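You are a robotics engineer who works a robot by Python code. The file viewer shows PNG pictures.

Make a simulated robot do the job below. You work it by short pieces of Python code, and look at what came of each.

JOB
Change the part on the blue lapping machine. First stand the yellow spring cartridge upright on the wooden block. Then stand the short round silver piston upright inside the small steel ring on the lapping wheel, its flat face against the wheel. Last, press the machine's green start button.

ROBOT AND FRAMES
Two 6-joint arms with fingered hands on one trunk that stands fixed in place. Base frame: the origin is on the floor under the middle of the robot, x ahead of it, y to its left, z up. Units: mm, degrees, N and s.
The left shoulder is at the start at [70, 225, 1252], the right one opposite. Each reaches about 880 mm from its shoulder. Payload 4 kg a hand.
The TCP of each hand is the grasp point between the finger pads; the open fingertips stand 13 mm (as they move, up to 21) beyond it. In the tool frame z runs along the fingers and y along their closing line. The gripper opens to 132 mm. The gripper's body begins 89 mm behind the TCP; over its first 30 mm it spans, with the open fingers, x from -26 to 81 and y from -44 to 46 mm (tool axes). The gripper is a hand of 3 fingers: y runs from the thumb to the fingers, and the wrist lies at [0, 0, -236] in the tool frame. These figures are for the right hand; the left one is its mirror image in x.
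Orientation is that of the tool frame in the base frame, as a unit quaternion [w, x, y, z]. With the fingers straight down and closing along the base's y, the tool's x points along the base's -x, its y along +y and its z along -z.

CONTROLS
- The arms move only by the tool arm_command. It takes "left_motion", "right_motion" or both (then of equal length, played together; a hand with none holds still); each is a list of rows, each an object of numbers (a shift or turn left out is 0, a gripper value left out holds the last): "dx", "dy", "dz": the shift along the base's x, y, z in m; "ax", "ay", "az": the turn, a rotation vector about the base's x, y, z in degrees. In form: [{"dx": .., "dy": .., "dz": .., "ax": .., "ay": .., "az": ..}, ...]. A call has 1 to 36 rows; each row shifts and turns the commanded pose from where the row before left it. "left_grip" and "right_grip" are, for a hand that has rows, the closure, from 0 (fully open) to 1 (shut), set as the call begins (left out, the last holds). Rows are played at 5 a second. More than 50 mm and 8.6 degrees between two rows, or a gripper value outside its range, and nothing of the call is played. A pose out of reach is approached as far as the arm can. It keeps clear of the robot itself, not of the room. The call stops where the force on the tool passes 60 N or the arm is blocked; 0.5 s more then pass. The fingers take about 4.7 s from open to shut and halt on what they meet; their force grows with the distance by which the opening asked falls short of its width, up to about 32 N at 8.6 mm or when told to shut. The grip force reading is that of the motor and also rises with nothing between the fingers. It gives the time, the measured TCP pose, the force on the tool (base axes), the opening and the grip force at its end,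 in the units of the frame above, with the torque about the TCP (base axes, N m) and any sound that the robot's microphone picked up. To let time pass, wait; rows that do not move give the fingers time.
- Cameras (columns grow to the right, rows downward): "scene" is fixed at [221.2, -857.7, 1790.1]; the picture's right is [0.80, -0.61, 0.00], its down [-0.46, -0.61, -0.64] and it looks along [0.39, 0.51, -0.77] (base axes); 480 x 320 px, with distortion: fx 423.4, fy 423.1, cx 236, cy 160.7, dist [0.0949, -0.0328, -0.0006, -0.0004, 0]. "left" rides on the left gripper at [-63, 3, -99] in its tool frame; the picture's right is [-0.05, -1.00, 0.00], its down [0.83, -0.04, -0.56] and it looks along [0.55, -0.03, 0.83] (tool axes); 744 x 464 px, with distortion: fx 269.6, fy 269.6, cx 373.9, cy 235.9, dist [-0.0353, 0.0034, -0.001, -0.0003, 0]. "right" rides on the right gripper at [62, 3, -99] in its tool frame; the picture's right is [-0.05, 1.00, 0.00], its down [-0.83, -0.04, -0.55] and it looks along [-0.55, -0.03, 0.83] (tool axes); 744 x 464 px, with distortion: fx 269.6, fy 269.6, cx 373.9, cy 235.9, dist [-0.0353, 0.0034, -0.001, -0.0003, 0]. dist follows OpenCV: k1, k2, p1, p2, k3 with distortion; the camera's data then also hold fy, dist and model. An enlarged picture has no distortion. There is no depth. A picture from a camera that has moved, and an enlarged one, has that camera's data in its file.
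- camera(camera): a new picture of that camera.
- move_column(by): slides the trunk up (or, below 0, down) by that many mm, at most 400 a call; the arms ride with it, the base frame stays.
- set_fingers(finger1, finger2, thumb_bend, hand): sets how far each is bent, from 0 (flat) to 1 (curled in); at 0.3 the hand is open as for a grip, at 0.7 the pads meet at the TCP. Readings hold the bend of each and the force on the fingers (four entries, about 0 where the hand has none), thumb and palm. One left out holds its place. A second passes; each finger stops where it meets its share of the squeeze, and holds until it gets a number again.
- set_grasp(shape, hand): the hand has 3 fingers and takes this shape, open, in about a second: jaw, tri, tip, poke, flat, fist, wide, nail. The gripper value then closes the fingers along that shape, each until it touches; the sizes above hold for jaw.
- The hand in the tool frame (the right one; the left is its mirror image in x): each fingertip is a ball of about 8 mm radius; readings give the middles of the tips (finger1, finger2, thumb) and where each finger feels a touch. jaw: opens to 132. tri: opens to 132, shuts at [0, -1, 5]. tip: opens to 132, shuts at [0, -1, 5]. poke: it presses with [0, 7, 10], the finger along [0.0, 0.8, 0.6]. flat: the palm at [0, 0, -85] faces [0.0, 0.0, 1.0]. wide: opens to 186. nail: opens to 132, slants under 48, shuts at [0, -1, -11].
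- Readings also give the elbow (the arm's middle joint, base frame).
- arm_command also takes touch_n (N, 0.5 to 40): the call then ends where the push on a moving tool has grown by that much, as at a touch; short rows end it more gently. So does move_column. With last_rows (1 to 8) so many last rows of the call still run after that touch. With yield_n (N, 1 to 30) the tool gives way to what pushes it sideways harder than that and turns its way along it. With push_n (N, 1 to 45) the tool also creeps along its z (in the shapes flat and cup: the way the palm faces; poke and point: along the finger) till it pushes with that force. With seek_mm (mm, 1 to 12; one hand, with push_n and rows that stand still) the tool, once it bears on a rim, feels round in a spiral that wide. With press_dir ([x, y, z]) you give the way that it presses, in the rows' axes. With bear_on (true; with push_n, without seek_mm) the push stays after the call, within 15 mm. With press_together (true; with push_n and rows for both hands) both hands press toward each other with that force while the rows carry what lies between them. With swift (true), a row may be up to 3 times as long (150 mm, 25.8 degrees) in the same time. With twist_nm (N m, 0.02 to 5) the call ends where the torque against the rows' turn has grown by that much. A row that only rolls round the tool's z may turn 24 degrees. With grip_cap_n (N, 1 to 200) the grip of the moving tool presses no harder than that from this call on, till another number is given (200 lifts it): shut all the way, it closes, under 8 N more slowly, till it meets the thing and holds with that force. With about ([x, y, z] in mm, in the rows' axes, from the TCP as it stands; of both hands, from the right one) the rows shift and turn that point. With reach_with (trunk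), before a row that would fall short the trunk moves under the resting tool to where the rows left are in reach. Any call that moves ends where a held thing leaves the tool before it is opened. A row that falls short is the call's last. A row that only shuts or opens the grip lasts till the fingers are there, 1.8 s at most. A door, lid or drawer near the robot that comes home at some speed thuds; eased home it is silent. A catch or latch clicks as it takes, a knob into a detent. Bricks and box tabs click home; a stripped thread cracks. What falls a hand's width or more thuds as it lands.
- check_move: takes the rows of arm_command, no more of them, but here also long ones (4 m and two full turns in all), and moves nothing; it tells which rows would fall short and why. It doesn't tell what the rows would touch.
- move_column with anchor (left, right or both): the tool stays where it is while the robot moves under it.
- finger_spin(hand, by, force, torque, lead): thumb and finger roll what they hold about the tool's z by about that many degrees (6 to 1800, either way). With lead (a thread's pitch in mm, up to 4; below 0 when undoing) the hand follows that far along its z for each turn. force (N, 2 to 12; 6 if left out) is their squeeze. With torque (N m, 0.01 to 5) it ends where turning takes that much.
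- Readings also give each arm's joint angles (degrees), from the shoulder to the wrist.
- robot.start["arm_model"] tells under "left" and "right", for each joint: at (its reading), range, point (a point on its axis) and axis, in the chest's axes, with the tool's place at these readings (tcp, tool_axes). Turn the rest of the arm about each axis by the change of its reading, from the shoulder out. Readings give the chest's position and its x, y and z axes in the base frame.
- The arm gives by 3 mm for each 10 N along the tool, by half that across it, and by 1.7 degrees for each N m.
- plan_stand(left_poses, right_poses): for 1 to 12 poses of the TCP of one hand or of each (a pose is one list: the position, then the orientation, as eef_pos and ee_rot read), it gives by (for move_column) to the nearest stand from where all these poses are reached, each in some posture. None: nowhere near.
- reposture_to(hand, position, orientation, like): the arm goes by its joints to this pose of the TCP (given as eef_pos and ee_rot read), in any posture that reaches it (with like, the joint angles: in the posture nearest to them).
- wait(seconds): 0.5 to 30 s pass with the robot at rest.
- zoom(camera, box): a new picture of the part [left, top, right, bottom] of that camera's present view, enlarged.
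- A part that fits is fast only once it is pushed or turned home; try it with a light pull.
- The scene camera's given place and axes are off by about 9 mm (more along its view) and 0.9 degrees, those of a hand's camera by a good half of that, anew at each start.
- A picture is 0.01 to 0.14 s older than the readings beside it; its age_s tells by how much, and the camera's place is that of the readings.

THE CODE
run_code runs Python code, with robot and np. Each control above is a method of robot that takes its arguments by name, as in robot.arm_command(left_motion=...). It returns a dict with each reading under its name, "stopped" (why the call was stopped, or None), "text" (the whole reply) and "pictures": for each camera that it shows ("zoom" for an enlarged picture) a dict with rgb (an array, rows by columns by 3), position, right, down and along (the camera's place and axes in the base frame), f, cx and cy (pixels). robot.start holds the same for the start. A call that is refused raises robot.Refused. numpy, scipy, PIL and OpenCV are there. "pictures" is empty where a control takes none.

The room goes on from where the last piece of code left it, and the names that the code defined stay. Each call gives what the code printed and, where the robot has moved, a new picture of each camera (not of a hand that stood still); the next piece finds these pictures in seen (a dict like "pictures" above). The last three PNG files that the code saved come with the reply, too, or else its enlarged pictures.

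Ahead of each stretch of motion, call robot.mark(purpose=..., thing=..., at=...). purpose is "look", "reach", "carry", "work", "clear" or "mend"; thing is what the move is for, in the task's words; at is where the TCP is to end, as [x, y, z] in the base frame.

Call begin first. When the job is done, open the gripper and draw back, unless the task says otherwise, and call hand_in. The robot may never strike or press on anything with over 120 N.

Request:
begin()

```text
The code runs in /workdir/runs/start0.
time_s: 0.0
left_eef_pos: [533.6, 108.7, 1337.1]
left_ee_rot: [0.001, -0.003, 1.0, 0.001]
left_force: [-0.6, -0.5, 0.9]
left_torque: [0.01, 0.02, -0.02]
left_opening: 131.9
left_grip_force: 0.0
left_shape: jaw
left_bend: [0.3, 0.3, 0.3]
left_finger forces: [0.1, 0.1, 0.0, 0.0, 0.1, 0.0]
left_fingertips: [[-11.2, 74.5, 5.0], [11.5, 74.1, 3.9], [-0.2, -74.6, 4.8]]
left_joint angles: [163.2, -14.7, 0.0, 70.3, 14.0, -91.3, 95.3]
left_elbow: [189.0, 143.6, 1540.3]
right_eef_pos: [423.6, -494.3, 1431.9]
right_ee_rot: [-0.014, -0.003, 1.0, -0.002]
right_force: [0.0, -0.3, -0.6]
right_torque: [-0.01, -0.01, -0.01]
right_opening: 131.9
right_grip_force: 0.0
right_shape: jaw
right_bend: [0.3, 0.3, 0.3]
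right_finger forces: [0.0, 0.0, 0.0, 0.0, 0.1, 0.0]
right_fingertips: [[11.9, 74.3, 5.3], [-11.7, 73.4, 5.3], [0.4, -75.0, 4.0]]
right_joint angles: [171.9, 29.8, 0.0, 52.9, -33.0, -114.4, -109.7]
right_elbow: [138.2, -382.6, 1524.8]
trunk travel left (down, up): [-785.0, 55.0]
chest position: [23.7, -0.6, 1250.9]
chest axes: [[0.9998, 0.0001, -0.019], [-0.0001, 1.0, 0.0001], [0.019, -0.0001, 0.9998]]
at 0 s; pictures: scene, right, left
```

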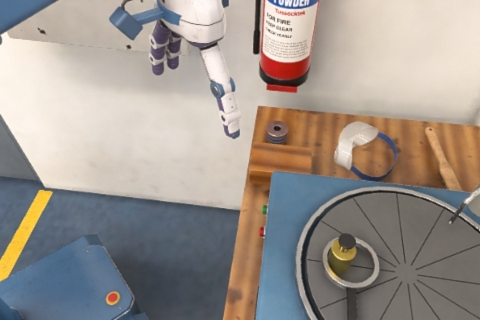

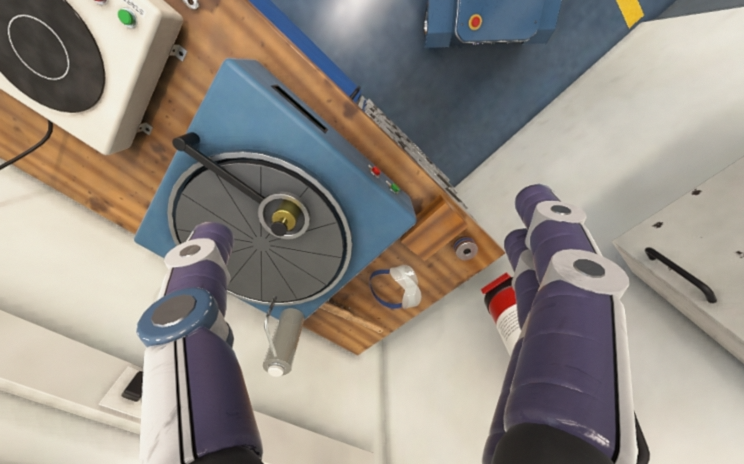

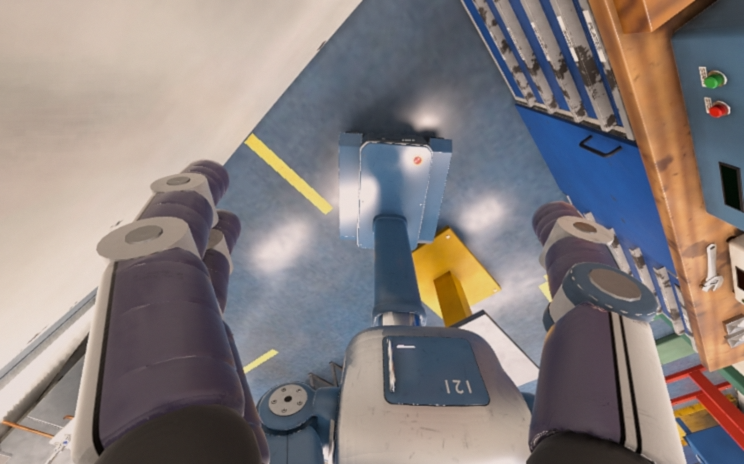

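```python
import json
from PIL import Image
S=robot.start
for k,v in S['pictures'].items():
    print(k,{a:b for a,b in v.items() if a!='rgb'})
print(S['arm_model'])
print([k for k in S])
z1=robot.zoom(camera='scene',box=[230,100,350,180])
z2=robot.zoom(camera='scene',box=[290,220,410,300])
z3=robot.zoom(camera='scene',box=[220,170,340,250])
for z in (z1,z2,z3):
    print({a:b for a,b in z['pictures']['zoom'].items() if a!='rgb'}, z['pictures']['zoom']['rgb'].shape)
```

```text
scene {'position': array([ 221.2, -857.7, 1790.1]), 'right': array([ 0.7961, -0.6052,  0.    ]), 'down': array([-0.4647, -0.6113, -0.6406]), 'along': array([ 0.3877,  0.51  , -0.7679]), 'f': 423.4, 'cx': 236.0, 'cy': 160.7, 'fy': 423.1, 'dist': array([ 0.0949, -0.0328, -0.0006, -0.0004,  0.    ]), 'model': 'radial', 'age_s': 0.031}
right {'position': array([ 363.6, -489.4, 1534.2]), 'right': array([ 0.0447,  0.999 , -0.0048]), 'down': array([ 0.846 , -0.0354,  0.532 ]), 'along': array([ 0.5313, -0.0277, -0.8467]), 'f': 269.6, 'cx': 373.9, 'cy': 235.9, 'fy': 269.6, 'dist': array([-0.0353,  0.0034, -0.001 , -0.0003,  0.    ]), 'model': 'radial', 'age_s': 0.043}
left {'position': array([ 595.3,  112.6, 1435.1]), 'right': array([ 5.800e-02, -9.983e-01,  1.000e-04]), 'down': array([-0.83  , -0.0481,  0.5558]), 'along': array([-0.5549, -0.0324, -0.8314]), 'f': 269.6, 'cx': 373.9, 'cy': 235.9, 'fy': 269.6, 'dist': array([-0.0353,  0.0034, -0.001 , -0.0003,  0.    ]), 'model': 'radial', 'age_s': 0.019}
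{'left': {'at': [163.21, -14.68, 0.0, 70.27, 13.97, -91.26, 95.26], 'range': [[-66.0, 170.0], [-23.0, 147.0], [0.0, 0.0], [2.0, 144.0], [-164.0, 164.0], [-115.0, 115.0], [-172.0, 172.0]], 'point': [[46.2, 155.1, 1.3], [46.2, 225.1, 1.3], [71.5, 200.6, 91.4], [159.5, 143.3, 293.6], [258.2, 127.5, 328.7], [472.8, 109.0, 341.6], [474.9, 109.0, 286.6]], 'axis': [[0.0, -1.0, 0.0001], [-0.9627, 0.0, 0.2706], [0.0, 0.0, 0.0], [0.0686, 0.9674, 0.2439], [-0.9945, 0.0856, -0.0597], [-0.0855, -0.9963, -0.0029], [-0.0378, 0.0003, 0.9993]], 'slides': [False, False, False, False, False, False, False], 'tcp': [481.8, 109.0, 105.4], 'tool_axes': [[-0.9993, -0.0061, -0.0378], [-0.006, 1.0, -0.0005], [0.0378, -0.0003, -0.9993]]}, 'right': {'at': [171.94, 29.81, 0.0, 52.89, -33.02, -114.43, -109.67], 'range': [[-66.0, 170.0], [-23.0, 147.0], [0.0, 0.0], [2.0, 144.0], [-164.0, 164.0], [-115.0, 115.0], [-172.0, 172.0]], 'point': [[46.2, -154.9, 1.3], [46.2, -224.9, 1.4], [56.3, -273.0, 84.7], [109.9, -385.2, 275.5], [181.3, -427.6, 341.3], [365.9, -492.3, 432.6], [366.4, -492.5, 377.6]], 'axis': [[0.0, -1.0, 0.0001], [0.9926, 0.0, -0.1214], [0.0, 0.0, 0.0], [0.0603, 0.8677, 0.4933], [0.8552, -0.2999, 0.4229], [-0.3312, -0.9436, 0.0006], [0.0094, -0.004, -0.9999]], 'slides': [False, False, False, False, False, False, False], 'tcp': [368.1, -493.3, 196.2], 'tool_axes': [[-0.9999, -0.0057, -0.0093], [-0.0057, 1.0, -0.004], [0.0094, -0.004, -0.9999]]}}
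['stopped', 'text', 'time_s', 'left_eef_pos', 'left_ee_rot', 'left_force', 'left_torque', 'left_opening', 'left_grip_force', 'left_shape', 'left_bend', 'left_finger forces', 'left_fingertips', 'left_joint angles', 'left_elbow', 'right_eef_pos', 'right_ee_rot', 'right_force', 'right_torque', 'right_opening', 'right_grip_force', 'right_shape', 'right_bend', 'right_finger forces', 'right_fingertips', 'right_joint angles', 'right_elbow', 'trunk travel left (down, up)', 'chest position', 'chest axes', 'pictures', 'arm_model']
{'position': array([ 221.2, -857.7, 1790.1]), 'right': array([ 0.7961, -0.6052,  0.    ]), 'down': array([-0.4647, -0.6113, -0.6406]), 'along': array([ 0.3877,  0.51  , -0.7679]), 'f': 1695.8, 'cx': 25.0, 'cy': 242.5, 'age_s': 0.031} (320, 480, 3)
{'position': array([ 221.2, -857.7, 1790.1]), 'right': array([ 0.7961, -0.6052,  0.    ]), 'down': array([-0.4647, -0.6113, -0.6406]), 'along': array([ 0.3877,  0.51  , -0.7679]), 'f': 1704.4, 'cx': -212.5, 'cy': -235.6, 'age_s': 0.031} (320, 480, 3)
{'position': array([ 221.2, -857.7, 1790.1]), 'right': array([ 0.7961, -0.6052,  0.    ]), 'down': array([-0.4647, -0.6113, -0.6406]), 'along': array([ 0.3877,  0.51  , -0.7679]), 'f': 1699.3, 'cx': 64.5, 'cy': -37.4, 'age_s': 0.031} (320, 480, 3)
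at 0 s; pictures: 002_zoom.png, 003_zoom.png, 004_zoom.png
```

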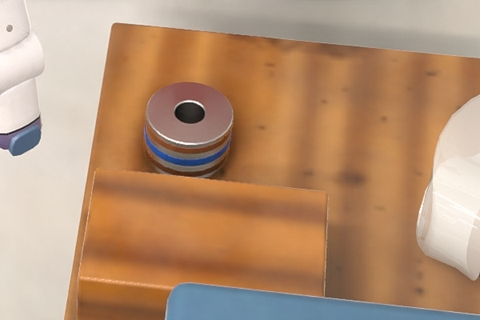

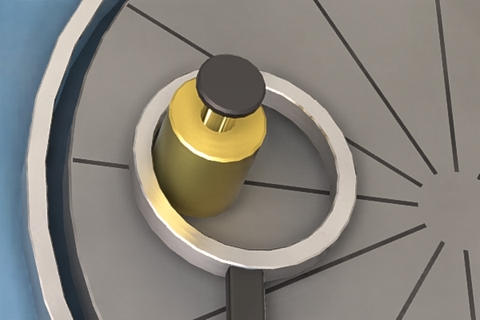

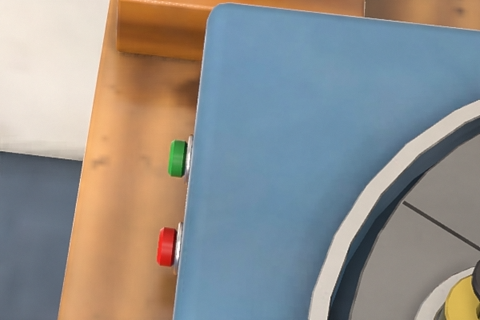

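```python
r1=robot.zoom(camera='right',box=[390,190,510,270])
r2=robot.zoom(camera='right',box=[225,175,345,255])
r3=robot.zoom(camera='right',box=[325,140,445,220])
for z in (r1,r2,r3):
    print({a:b for a,b in z['pictures']['zoom'].items() if a!='rgb'}, z['pictures']['zoom']['rgb'].shape)
```

```text
{'position': array([ 363.6, -489.4, 1534.2]), 'right': array([ 0.0447,  0.999 , -0.0048]), 'down': array([ 0.846 , -0.0354,  0.532 ]), 'along': array([ 0.5313, -0.0277, -0.8467]), 'f': 1541.0, 'cx': -67.4, 'cy': 264.5, 'age_s': 0.043} (462, 744, 3)
{'position': array([ 363.6, -489.4, 1534.2]), 'right': array([ 0.0447,  0.999 , -0.0048]), 'down': array([ 0.846 , -0.0354,  0.532 ]), 'along': array([ 0.5313, -0.0277, -0.8467]), 'f': 1537.6, 'cx': 883.8, 'cy': 350.9, 'age_s': 0.043} (462, 744, 3)
{'position': array([ 363.6, -489.4, 1534.2]), 'right': array([ 0.0447,  0.999 , -0.0048]), 'down': array([ 0.846 , -0.0354,  0.532 ]), 'along': array([ 0.5313, -0.0277, -0.8467]), 'f': 1544.4, 'cx': 307.6, 'cy': 552.6, 'age_s': 0.043} (462, 744, 3)
at 0 s; pictures: 005_zoom.png, 006_zoom.png, 007_zoom.png
```

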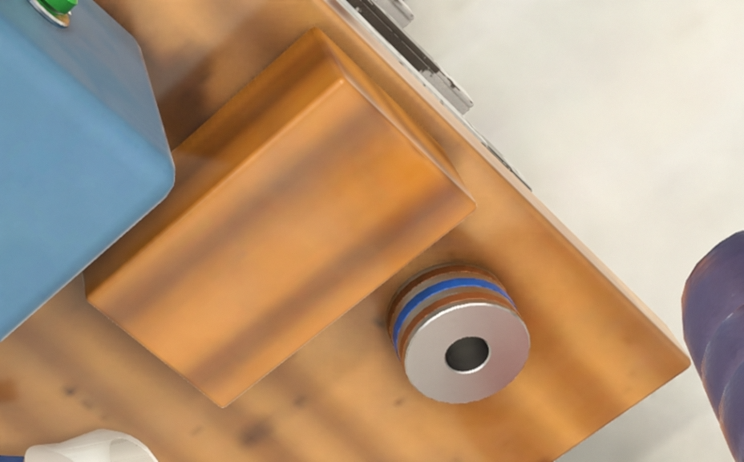

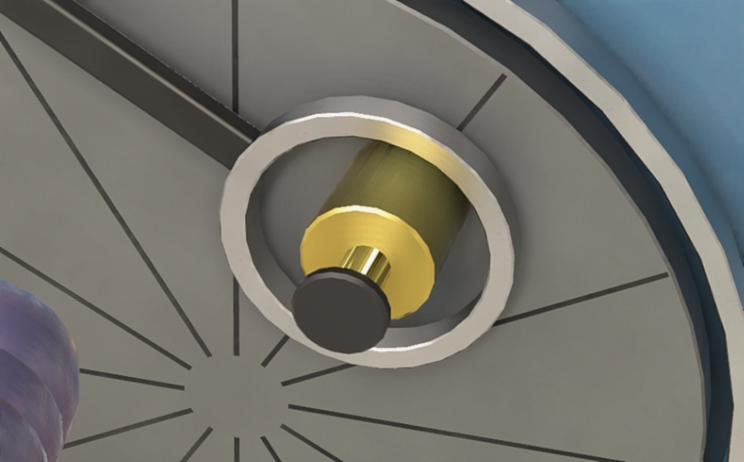

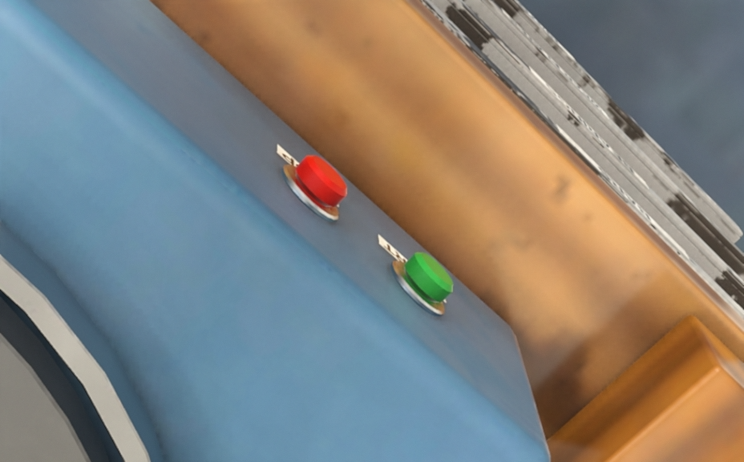

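```python
z4=robot.zoom(camera='scene',box=[247,110,307,150])
l1=robot.zoom(camera='left',box=[644,55,744,130])
r4=robot.zoom(camera='right',box=[435,228,495,268])
for z in (z4,l1,r4):
    print({a:b for a,b in z['pictures']['zoom'].items() if a!='rgb'}, z['pictures']['zoom']['rgb'].shape)
```

```text
{'position': array([ 221.2, -857.7, 1790.1]), 'right': array([ 0.7961, -0.6052,  0.    ]), 'down': array([-0.4647, -0.6113, -0.6406]), 'along': array([ 0.3877,  0.51  , -0.7679]), 'f': 3388.3, 'cx': -87.5, 'cy': 405.2, 'age_s': 0.031} (320, 480, 3)
{'position': array([ 595.3,  112.6, 1435.1]), 'right': array([ 5.800e-02, -9.983e-01,  1.000e-04]), 'down': array([-0.83  , -0.0481,  0.5558]), 'along': array([-0.5549, -0.0324, -0.8314]), 'f': 1484.0, 'cx': -1497.5, 'cy': 1066.0, 'age_s': 0.019} (462, 744, 3)
{'position': array([ 363.6, -489.4, 1534.2]), 'right': array([ 0.0447,  0.999 , -0.0048]), 'down': array([ 0.846 , -0.0354,  0.532 ]), 'along': array([ 0.5313, -0.0277, -0.8467]), 'f': 3085.4, 'cx': -677.0, 'cy': 90.3, 'age_s': 0.043} (462, 744, 3)
at 0 s; pictures: 008_zoom.png, 009_zoom.png, 010_zoom.png
```

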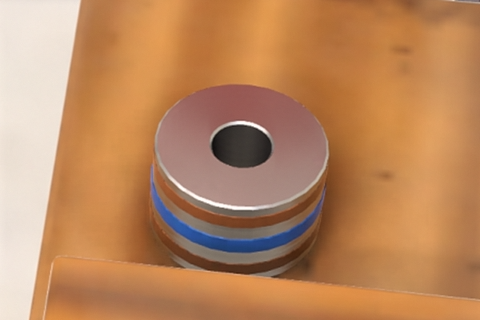

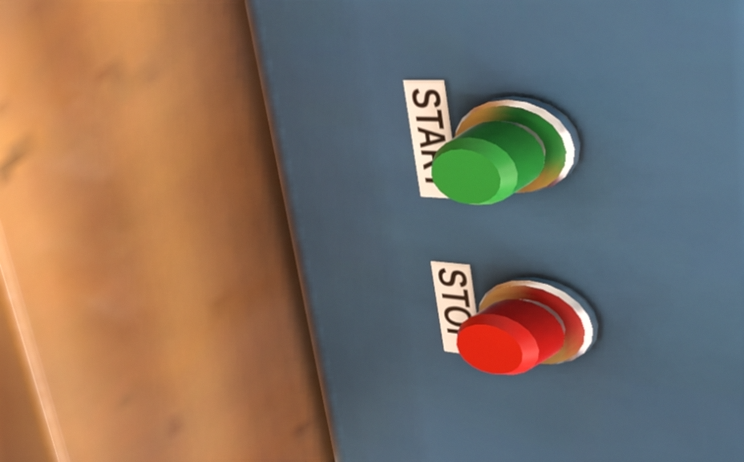

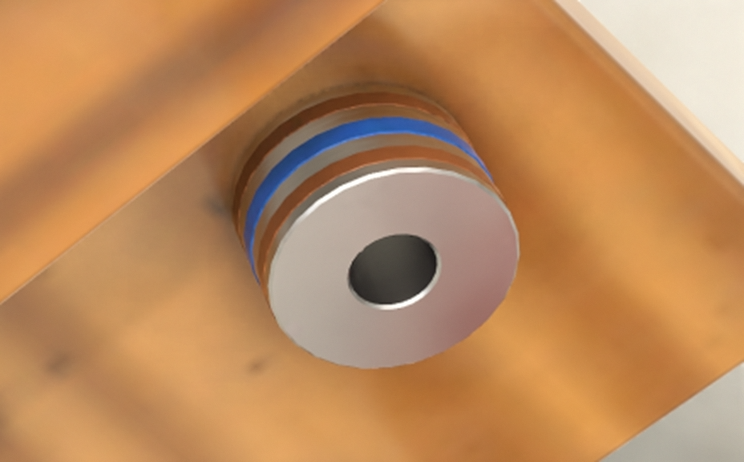

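```python
import cv2
from scipy.spatial.transform import Rotation as Rot
np.set_printoptions(precision=1,suppress=True)
def P(z): return z['pictures']['zoom']
def ray(p,u,v):
    if 'dist' in p and p['dist'] is not None:
        K=np.array([[p['f'],0,p['cx']],[0,p.get('fy',p['f']),p['cy']],[0,0,1]])
        x,y=cv2.undistortPoints(np.array([[[u,v]]],float),K,np.array(p['dist'],float))[0,0]
    else:
        x,y=(u-p['cx'])/p['f'],(v-p['cy'])/p['f']
    d=np.array(p['right'])*x+np.array(p['down'])*y+np.array(p['along'])
    return np.array(p['position'],float),d/np.linalg.norm(d)
def tri(*obs):
    A=np.zeros((3,3));b=np.zeros(3);rs=[ray(*o) for o in obs]
    for o,d in rs:
        M=np.eye(3)-np.outer(d,d);A+=M;b+=M@o
    X=np.linalg.solve(A,b)
    return X,np.array([np.linalg.norm(np.cross(X-o,d)) for o,d in rs])
def onz(p,u,v,z):
    o,d=ray(p,u,v);return o+d*(z-o[2])/d[2]
def proj(p,X):
    X=np.atleast_2d(X)-np.array(p['position'])
    c=np.stack([X@np.array(p['right']),X@np.array(p['down']),X@np.array(p['along'])],1)
    K=np.array([[p['f'],0,p['cx']],[0,p.get('fy',p['f']),p['cy']],[0,0,1]])
    d=np.array(p['dist'],float) if p.get('dist') is not None else np.zeros(5)
    return cv2.projectPoints(c,np.zeros(3),np.zeros(3),K,d)[0][:,0]
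print('piston top',tri((P(z4),242,144),(P(r4),394,271)))
print('cap top',tri((P(z2),231,84),(P(r2),340,312)))
print('cart shoulder',tri((P(z2),217,118),(P(r2),367,264)))
print('ring top',tri((P(z2),245,169),(P(r2),367,240)))
print('wheel centre',tri((P(z2),455,205),(P(r2),236,397)))
print('block c1',tri((P(z1),96,170),(P(r1),475,206)))
print('block c2',tri((P(z1),328,192),(P(r1),223,408)))
print('block c3',tri((P(z1),80,278),(P(r1),342,77)))
print('table corner',tri((P(z1),113,23),(P(r1),691,365)))
print('green',tri((P(z3),170,158),(P(r3),434,270),(P(l1),465,176)))
print('red',tri((P(z3),159,246),(P(r3),326,175),(P(l1),490,348)))
print('groove end',tri((P(z2),73,160),(P(r2),505,75)))
print('groove end2',tri((P(z2),127,5),(P(r2),667,274)))
```

```text
piston top (array([ 839.2, -238.7,  892.9]), array([6.2, 6.2]))
cap top (array([ 607.4, -676.3, 1112.5]), array([1., 1.]))
cart shoulder (array([ 606.8, -676.4, 1081.9]), array([1., 1.]))
ring top (array([ 620.9, -692.4, 1038.2]), array([1.5, 1.5]))
wheel centre (array([ 692.8, -764. , 1028.5]), array([0.9, 0.9]))
block c1 (array([ 734.9, -257.6,  917.7]), array([5., 5.]))
block c2 (array([ 856.2, -364.6,  907. ]), array([5.2, 5.2]))
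block c3 (array([ 665.6, -326.3,  919.4]), array([5., 5.]))
table corner (array([ 879.5, -101.4,  855.8]), array([7.3, 7.3]))
green (array([ 605. , -451.4,  939.8]), array([3.6, 2. , 1.5]))
red (array([ 562.6, -493.8,  940.3]), array([2.8, 1.3, 1.5]))
groove end (array([ 565. , -634.7, 1023.9]), array([1.5, 1.5]))
groove end2 (array([ 648.3, -587.2, 1023.4]), array([1.9, 1.9]))
at 0 s; pictures: none, as the robot has not moved
```

```python
r5=robot.zoom(camera='right',box=[120,40,440,240])
r6=robot.zoom(camera='right',box=[220,180,540,380])
z5=robot.zoom(camera='scene',box=[220,90,480,263])
```

```text
at 0 s; pictures: 011_zoom.png, 012_zoom.png, 013_zoom.png
```

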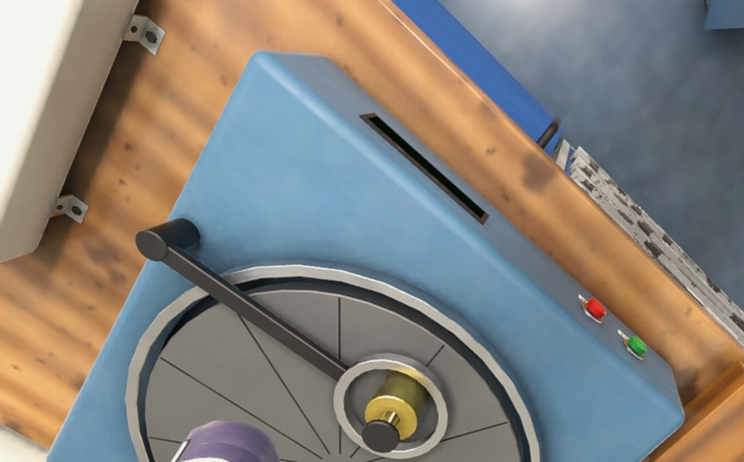

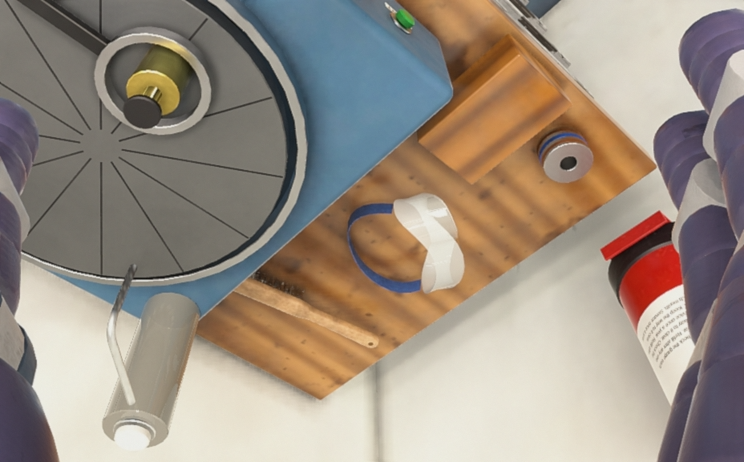

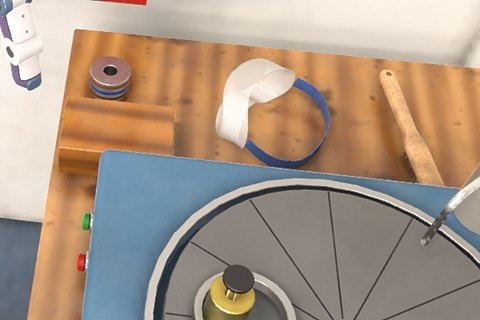

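```python
from scipy.optimize import least_squares
def corr(p,c):
    # c: 3 rot (deg, camera axes), 3 trans (camera axes)
    R=np.stack([p['right'],p['down'],p['along']],1)
    U,_,Vt=np.linalg.svd(R);R=U@Vt
    R2=R@Rot.from_rotvec(np.radians(c[:3])).as_matrix()
    q=dict(p);q['position']=np.array(p['position'])+R@c[3:6]
    q['right'],q['down'],q['along']=R2[:,0],R2[:,1],R2[:,2]
    return q
OBS={
'piston':[('s',P(z4),242,144),('r',P(r4),394,271)],
'cap':[('s',P(z2),231,84),('r',P(r2),340,312)],
'shoulder':[('s',P(z2),217,118),('r',P(r2),367,264)],
'ring':[('s',P(z2),245,169),('r',P(r2),367,240)],
'wc':[('s',P(z2),455,205),('r',P(r2),236,397)],
'b1':[('s',P(z1),96,170),('r',P(r1),475,206)],
'b2':[('s',P(z1),328,192),('r',P(r1),223,408)],
'b3':[('s',P(z1),80,278),('r',P(r1),342,77)],
'tc':[('s',P(z1),113,23),('r',P(r1),691,365)],
'green':[('s',P(z3),170,158),('r',P(r3),434,270),('l',P(l1),465,176)],
'red':[('s',P(z3),159,246),('r',P(r3),326,175),('l',P(l1),490,348)],
'g1':[('s',P(z2),73,160),('r',P(r2),505,75)],
'g2':[('s',P(z2),127,5),('r',P(r2),667,274)],
'g3':[('s',P(z5),251,200),('r',P(r6),283,177)],
'g4':[('s',P(z5),329,193),('r',P(r6),248,238)],
'g5':[('s',P(z5),411,221),('r',P(r6),181,271)],
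'brush':[('s',P(z5),388,74),('r',P(r6),373,343)],
}
def BA(OBS,planes,verbose=True):
    names=list(OBS);X0=np.array([tri(*[o[1:4] for o in OBS[n]])[0] for n in names])
    def un(x): return dict(s=x[:6],r=x[6:12],l=x[12:18]),dict(zip(names,x[18:].reshape(-1,3)))
    def res(x):
        C,X=un(x);r=[]
        for n in names:
            for o in OBS[n]:
                p=corr(o[1],C[o[0]]);sig=max(1.0,p['f']/1000)*(o[4] if len(o)>4 else 1)
                r+=list((proj(p,X[n])[0]-o[2:4])/sig)
        r+=list(C['s']/[.55,.55,.55,5,5,8])+list(C['r']/[.33,.33,.33,3,3,4])+list(C['l']/[.33,.33,.33,3,3,4])
        for pl in planes:
            z=np.array([X[n][2] for n in pl]);r+=list((z-z.mean())/0.3)
        return np.array(r)
    s=least_squares(res,np.r_[np.zeros(18),X0.ravel()],loss='soft_l1',f_scale=2)
    C,X=un(s.x);cov=np.linalg.inv(s.jac.T@s.jac);sd=np.sqrt(np.diag(cov))
    if verbose:
        for k in C: print(k,np.round(C[k],2).tolist())
        for i,n in enumerate(names): print(n,X[n],sd[18+3*i:21+3*i],[ (proj(corr(o[1],C[o[0]]),X[n])[0]-o[2:4]).round(1).tolist() for o in OBS[n]])
    return C,X
PL=[['b1','b2','b3'],['g1','g2','g3','g4','g5','wc'],['green','red']]
C,X=BA(OBS,PL)
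```

```text
s [-0.36, -0.35, -0.19, -0.79, -5.06, 3.18]
r [-0.14, 0.44, 0.51, -1.99, -0.78, -0.85]
l [0.06, -0.12, -0.1, -0.44, -0.66, 0.74]
piston [ 831.7 -237.9  899.7] [ 8.1  6.4 10.8] [[-0.9, 1.4], [0.2, 0.9]]
cap [ 603.3 -672.3 1115.8] [3.6 4.6 5. ] [[-0.2, 0.2], [0.0, 0.2]]
shoulder [ 603.1 -672.4 1084.7] [3.7 4.7 5.2] [[0.1, -0.1], [-0.0, -0.1]]
ring [ 617.3 -688.1 1040.3] [3.9 5.  5.6] [[-0.7, 0.7], [0.0, 0.6]]
wc [ 690.8 -759.9 1027. ] [4.5 5.7 5.6] [[1.8, 3.0], [2.6, -0.5]]
b1 [ 733.6 -252.6  916.1] [5.6 5.4 8.5] [[0.9, -0.0], [0.3, -0.4]]
b2 [ 846.6 -363.7  916.1] [6.7 5.2 8.5] [[-0.9, 0.6], [-0.1, 0.7]]
b3 [ 664.7 -320.7  916.1] [4.9 4.8 8.5] [[-0.8, 0.7], [-0.0, 0.6]]
tc [ 871.1 -102.2  864. ] [11.1 10.  14.7] [[-0.1, 0.2], [0.0, 0.1]]
green [ 604.3 -447.2  938.6] [3.7 4.3 6.3] [[0.8, -0.9], [0.1, -0.7], [0.1, 0.1]]
red [ 562.1 -489.8  938.6] [3.6 4.4 6.3] [[1.6, -1.2], [-0.2, -1.1], [-0.2, -0.1]]
g1 [ 561.8 -630.7 1026.9] [3.5 4.6 5.6] [[-0.6, -1.4], [-0.8, -0.0]]
g2 [ 644.1 -583.7 1026.9] [3.9 4.5 5.6] [[0.1, -0.3], [-0.1, -0.1]]
g3 [ 740.  -584.1 1026.9] [4.7 4.8 5.6] [[-0.9, -0.4], [-0.8, 0.6]]
g4 [ 821.7 -632.6 1026.9] [5.4 5.2 5.6] [[-0.5, -0.7], [-0.9, 0.2]]
g5 [ 866.6 -715.8 1026.9] [5.9 5.8 5.6] [[0.4, -0.5], [-0.0, -0.8]]
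brush [1183.  -500.6  889.2] [11.8  6.6 10.1] [[-0.1, 0.4], [0.1, 0.4]]
at 0 s; pictures: none, as the robot has not moved
```

```python
from scipy.ndimage import map_coordinates,gaussian_filter
def circ(c,r,n=90):
    a=np.linspace(0,2*np.pi,n,endpoint=False)
    return np.array(c)+np.stack([r*np.cos(a),r*np.sin(a),0*a],1)
def overlay(p,items,name=None,sc=2):
    im=cv2.resize(np.ascontiguousarray(p['rgb']),None,fx=sc,fy=sc,interpolation=cv2.INTER_CUBIC)
    for pts,col in items:
        for u,v in proj(p,pts):
            if abs(u)<5000 and abs(v)<5000: cv2.circle(im,(int(round((u+.5)*sc-.5)),int(round((v+.5)*sc-.5))),1,col,-1)
    if name: Image.fromarray(im).save(name)
    return im
def fitc(p,pts,z):
    Q=np.array([onz(p,u,v,z)[:2] for u,v in pts])
    s=least_squares(lambda x:np.linalg.norm(Q-x[:2],axis=1)-x[2],np.r_[Q.mean(0),30]);return s.x,np.abs(s.fun).max()
R2=corr(P(r2),C['r']);Z2=corr(P(z2),C['s']);R4=corr(P(r4),C['r']);Z4=corr(P(z4),C['s'])
print('ring out',fitc(R2,[(221,215),(350,112),(514,258),(385,368),(262,135),(470,345)],1040.3),fitc(Z2,[(134,150),(356,190),(260,269),(170,84),(310,98)],1040.3))
print('ring in',fitc(R2,[(245,218),(350,136),(491,260),(390,349)],1040.3),fitc(Z2,[(152,155),(337,188),(255,251),(290,101)],1040.3))
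print('cart',fitc(R2,[(300,252),(358,206),(435,272),(400,319)],1084.7),fitc(Z2,[(168,112),(267,125),(225,162),(190,79)],1084.7))
print('cap',fitc(R2,[(291,305),(340,270),(390,315),(343,353)],1115),fitc(Z2,[(196,83),(266,88),(230,54),(232,116)],1115))
print('piston',fitc(R4,[(268,285),(410,168),(520,248),(375,368)],899.7),fitc(Z4,[(155,147),(329,150),(242,84),(242,213)],899.7))
it=[(circ([617.3,-688.1,z],r),c) for z,r,c in[(1040.3,52,(255,0,0)),(1040.3,43,(255,0,0)),(1026.9,52,(0,255,0)),(1026.9,43,(0,255,0))]]+[(circ([603.1,-672.4,z],22),(0,255,255)) for z in(1084.7,1026.9)]
overlay(R2,it,'a.png');overlay(Z2,it,'b.png',3)
it=[(circ([831.7,-237.9,z],31.5),c) for z,c in[(899.7,(255,0,0)),(860,(0,255,0))]]
a=overlay(R4,it,None,1);b=overlay(Z4,it,None,1)
Image.fromarray(np.hstack([a,np.pad(b,((0,142),(0,0),(0,0)))])).save('c.png')
```

```text
ring out (array([ 619.6, -688. ,   52.6]), np.float64(0.36743222120677643)) (array([ 619.4, -686.1,   52.2]), np.float64(0.09905742500064463))
ring in (array([ 619.9, -688. ,   43.9]), np.float64(0.04589706873493782)) (array([ 619.5, -685.9,   43.7]), np.float64(0.07010959133666006))
cart (array([ 603.7, -672.2,   22.1]), np.float64(0.005298147511737739)) (array([ 603.3, -672.4,   22.2]), np.float64(0.175013879499339))
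cap (array([ 603.7, -672.4,   15.5]), np.float64(0.034609889285979634)) (array([ 603.6, -672.2,   15.5]), np.float64(0.10543461158708745))
piston (array([ 831.1, -238.1,   31.3]), np.float64(0.15953205875365128)) (array([ 831.3, -238.8,   32. ]), np.float64(0.4478059742482188))
at 0 s; pictures: a.png, b.png, c.png
```

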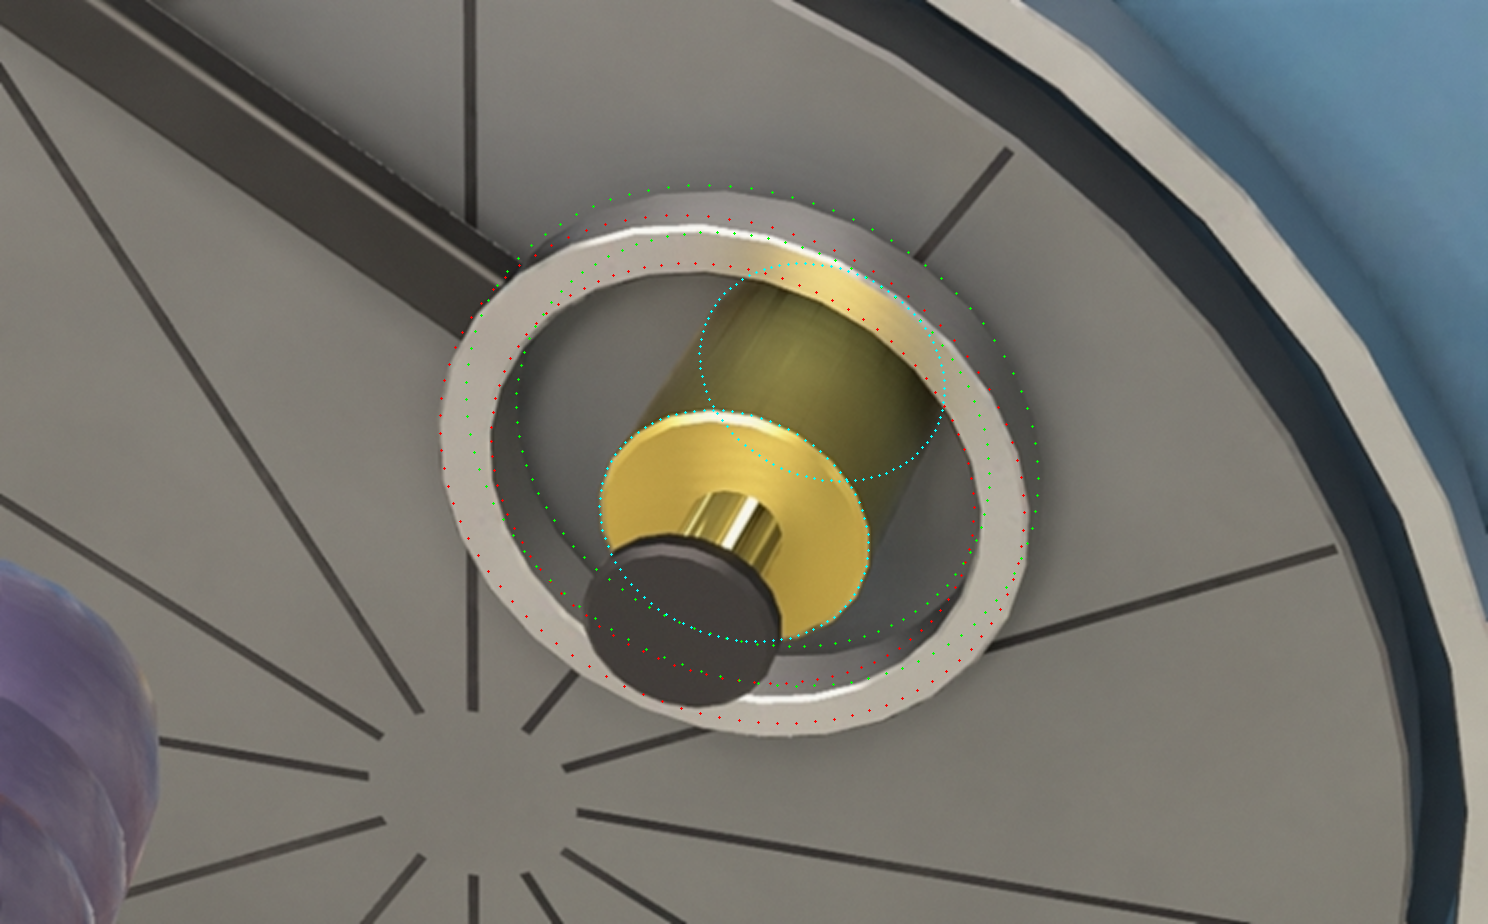

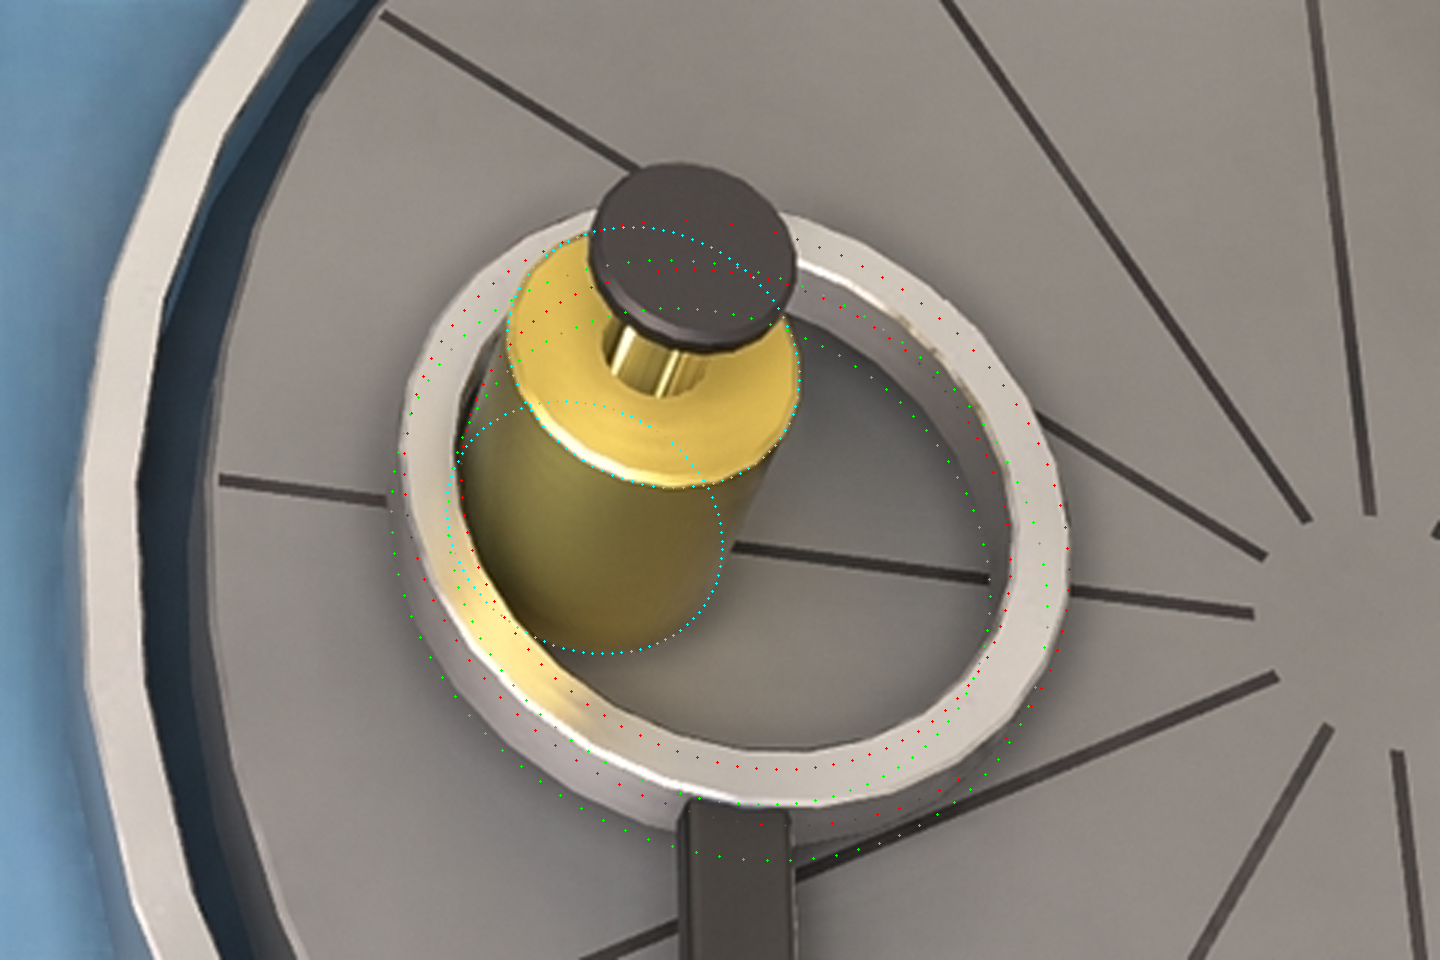

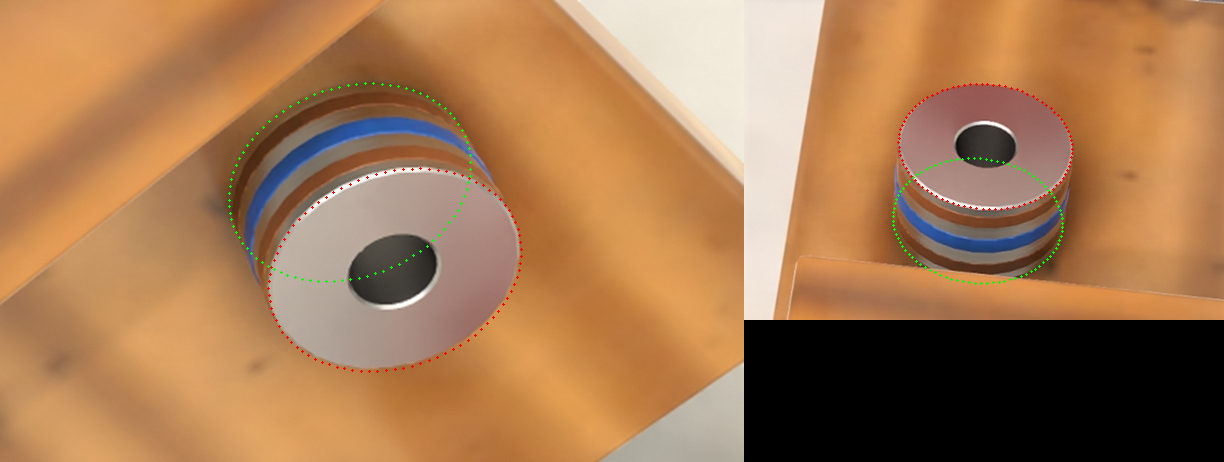

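```python
SC=corr(S['pictures']['scene'],C['s']);RC=corr(S['pictures']['right'],C['r']);LC=corr(S['pictures']['left'],C['l'])
cs=lambda z:corr(P(z),C['s']);cr=lambda z:corr(P(z),C['r'])
print('machine corner',tri((cs(z3),214,9),(cr(r1),168,185)))
print('exting bracket',tri((SC,266,90),(cr(r6),661,212)),tri((SC,297,93),(cr(r6),601,250)))
print('cab corner',tri((SC,152,53),(RC,614,243)))
print('nozzle',tri((cs(z5),424,241),(cr(r6),134,267)))
print('wall foot',onz(SC,52,191,0),onz(SC,238,210,0),onz(LC,247,137,0),onz(LC,360,2,0))
print('post',onz(cr(r5),151,243,1045),'bottle',onz(cr(r6),172,315,1000))
print('table edge',onz(SC,224,318,860),onz(SC,258,107,860))
def Rtool(yaw,tilt,flip=False):
    R0=np.array([[-1,0,0],[0,1,0],[0,0,-1.]]).T
    R=Rot.from_euler('z',yaw,degrees=True)*Rot.from_euler('y',-tilt,degrees=True)*Rot.from_matrix(R0)
    if flip: R=R*Rot.from_euler('z',180,degrees=True)
    return R
def q(R):
    x=R.as_quat();return [float(x[3]),float(x[0]),float(x[1]),float(x[2])]
def Rq(w): return Rot.from_quat([w[1],w[2],w[3],w[0]])
def tcp(pt,R,d=13): return np.array(pt,float)-R.apply([0,0,d])
print(Rtool(0,35).as_matrix().round(2).tolist())
for t in (28,30,32,34,36,38,42):
    R=Rtool(-1,t)
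    poses=[list(map(float,tcp([831.5,-238,889],R)))+q(R)]
    try:
        r=robot.plan_stand(right_poses=poses);print(t,r['text'])
    except Exception as e: print(t,e)
```

```text
machine corner (array([ 667.6, -408.2,  995.3]), array([2.1, 2.1]))
exting bracket (array([ 871.7, -134.5,  953. ]), array([1.1, 1.1])) (array([ 942.5, -193.3,  943.7]), array([0.2, 0.2]))
cab corner (array([ 421.2, -402.4, 1445.8]), array([5.7, 5.7]))
nozzle (array([ 821.1, -747.2, 1066.4]), array([0.8, 0.8]))
wall foot [236.  734.4  -0. ] [922.1  68.9   0. ] [216.3 754.3   0. ] [790.7 185.1   0. ]
post [ 457.8 -841.6 1045. ] bottle [ 971.9 -755.4 1000. ]
table edge [ 397.2 -574.7  860. ] [ 870.7 -102.9  860. ]
[[-0.82, 0.0, 0.57], [0.0, 1.0, 0.0], [-0.57, 0.0, -0.82]]
28 by: None
30 by: None
32 by: None
34 by: None
36 by: None
38 by: -200.0
42 by: -100.0
at 0 s; pictures: scene
```

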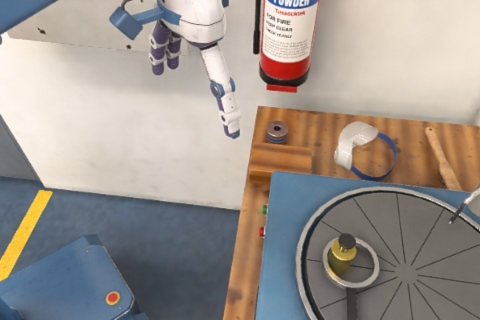

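```python
def rows_between(poses):
    rows=[]
    for (p0,R0),(p1,R1) in zip(poses[:-1],poses[1:]):
        d=(np.array(p1)-p0)/1000;a=np.degrees((R1*R0.inv()).as_rotvec())
        rows.append(dict(dx=float(d[0]),dy=float(d[1]),dz=float(d[2]),ax=float(a[0]),ay=float(a[1]),az=float(a[2])))
    return rows
p0=np.array(S['right_eef_pos']);R0=Rq(S['right_ee_rot'])
for nm,pt,yaw,t in [('cart',[603.5,-672.3,1068],-35,30),('cart',[603.5,-672.3,1068],-35,35),('block',[756,-342,957],-15,30),('block',[756,-342,957],-15,35),('pist',[831.5,-238,889],-1,34),('pist',[831.5,-238,889],-1,38)]:
    R=Rtool(yaw,t)
    r=robot.check_move(right_motion=rows_between([(p0,R0),(tcp(pt,R),R)]));print(nm,t,r['text'])
C2,X2=BA(OBS,[],False)
print({k:round(v[2],1) for k,v in X2.items()})
z6=robot.zoom(camera='scene',box=[100,0,310,140])
ft=np.array(S['right_fingertips'])
overlay(cs(z6),[(p0+R0.apply(ft),(255,0,0))],None)
im=overlay(cs(z6),[(np.vstack([circ(c,8,30) for c in p0+R0.apply(ft)]),(255,0,0))],'a.png',3)
im=overlay(RC,[(np.vstack([circ(c,8,30) for c in p0+R0.apply(ft)]),(255,0,0))],'b.png',2)
```

```text
cart 30 every row is in reach
right fingertips at the last pose, as now bent (base frame): [[633.0, -602.0, 1070.0], [650.0, -614.0, 1082.0], [555.0, -730.0, 1077.0]]
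cart 35 right hand would fall short: row 1 (row 1: joint 1 at its end (1 is at the shoulder); short by 298.0 mm and 36.0 degrees; another posture of the arm reaches the last pose; with reach_with the robot looks for a place from which the rows are in reach)
right fingertips at the last pose, as now bent (base frame): [[633.0, -602.0, 1069.0], [649.0, -614.0, 1083.0], [555.0, -730.0, 1077.0]]
block 30 every row is in reach
right fingertips at the last pose, as now bent (base frame): [[760.0, -266.0, 959.0], [780.0, -271.0, 971.0], [731.0, -412.0, 966.0]]
block 35 every row is in reach
right fingertips at the last pose, as now bent (base frame): [[760.0, -266.0, 958.0], [779.0, -271.0, 972.0], [730.0, -412.0, 966.0]]
pist 34 every row is in reach
right fingertips at the last pose, as now bent (base frame): [[817.0, -163.0, 890.0], [837.0, -163.0, 903.0], [823.0, -312.0, 898.0]]
pist 38 every row is in reach
right fingertips at the last pose, as now bent (base frame): [[817.0, -163.0, 889.0], [836.0, -163.0, 904.0], [823.0, -312.0, 897.0]]
{'piston': np.float64(897.7), 'cap': np.float64(1115.9), 'shoulder': np.float64(1084.9), 'ring': np.float64(1041.1), 'wc': np.float64(1033.4), 'b1': np.float64(914.5), 'b2': np.float64(913.9), 'b3': np.float64(911.9), 'tc': np.float64(862.6), 'green': np.float64(935.7), 'red': np.float64(936.2), 'g1': np.float64(1024.6), 'g2': np.float64(1025.8), 'g3': np.float64(1022.8), 'g4': np.float64(1024.7), 'g5': np.float64(1030.2), 'brush': np.float64(893.0)}
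at 0 s; pictures: scene, a.png, b.png
```

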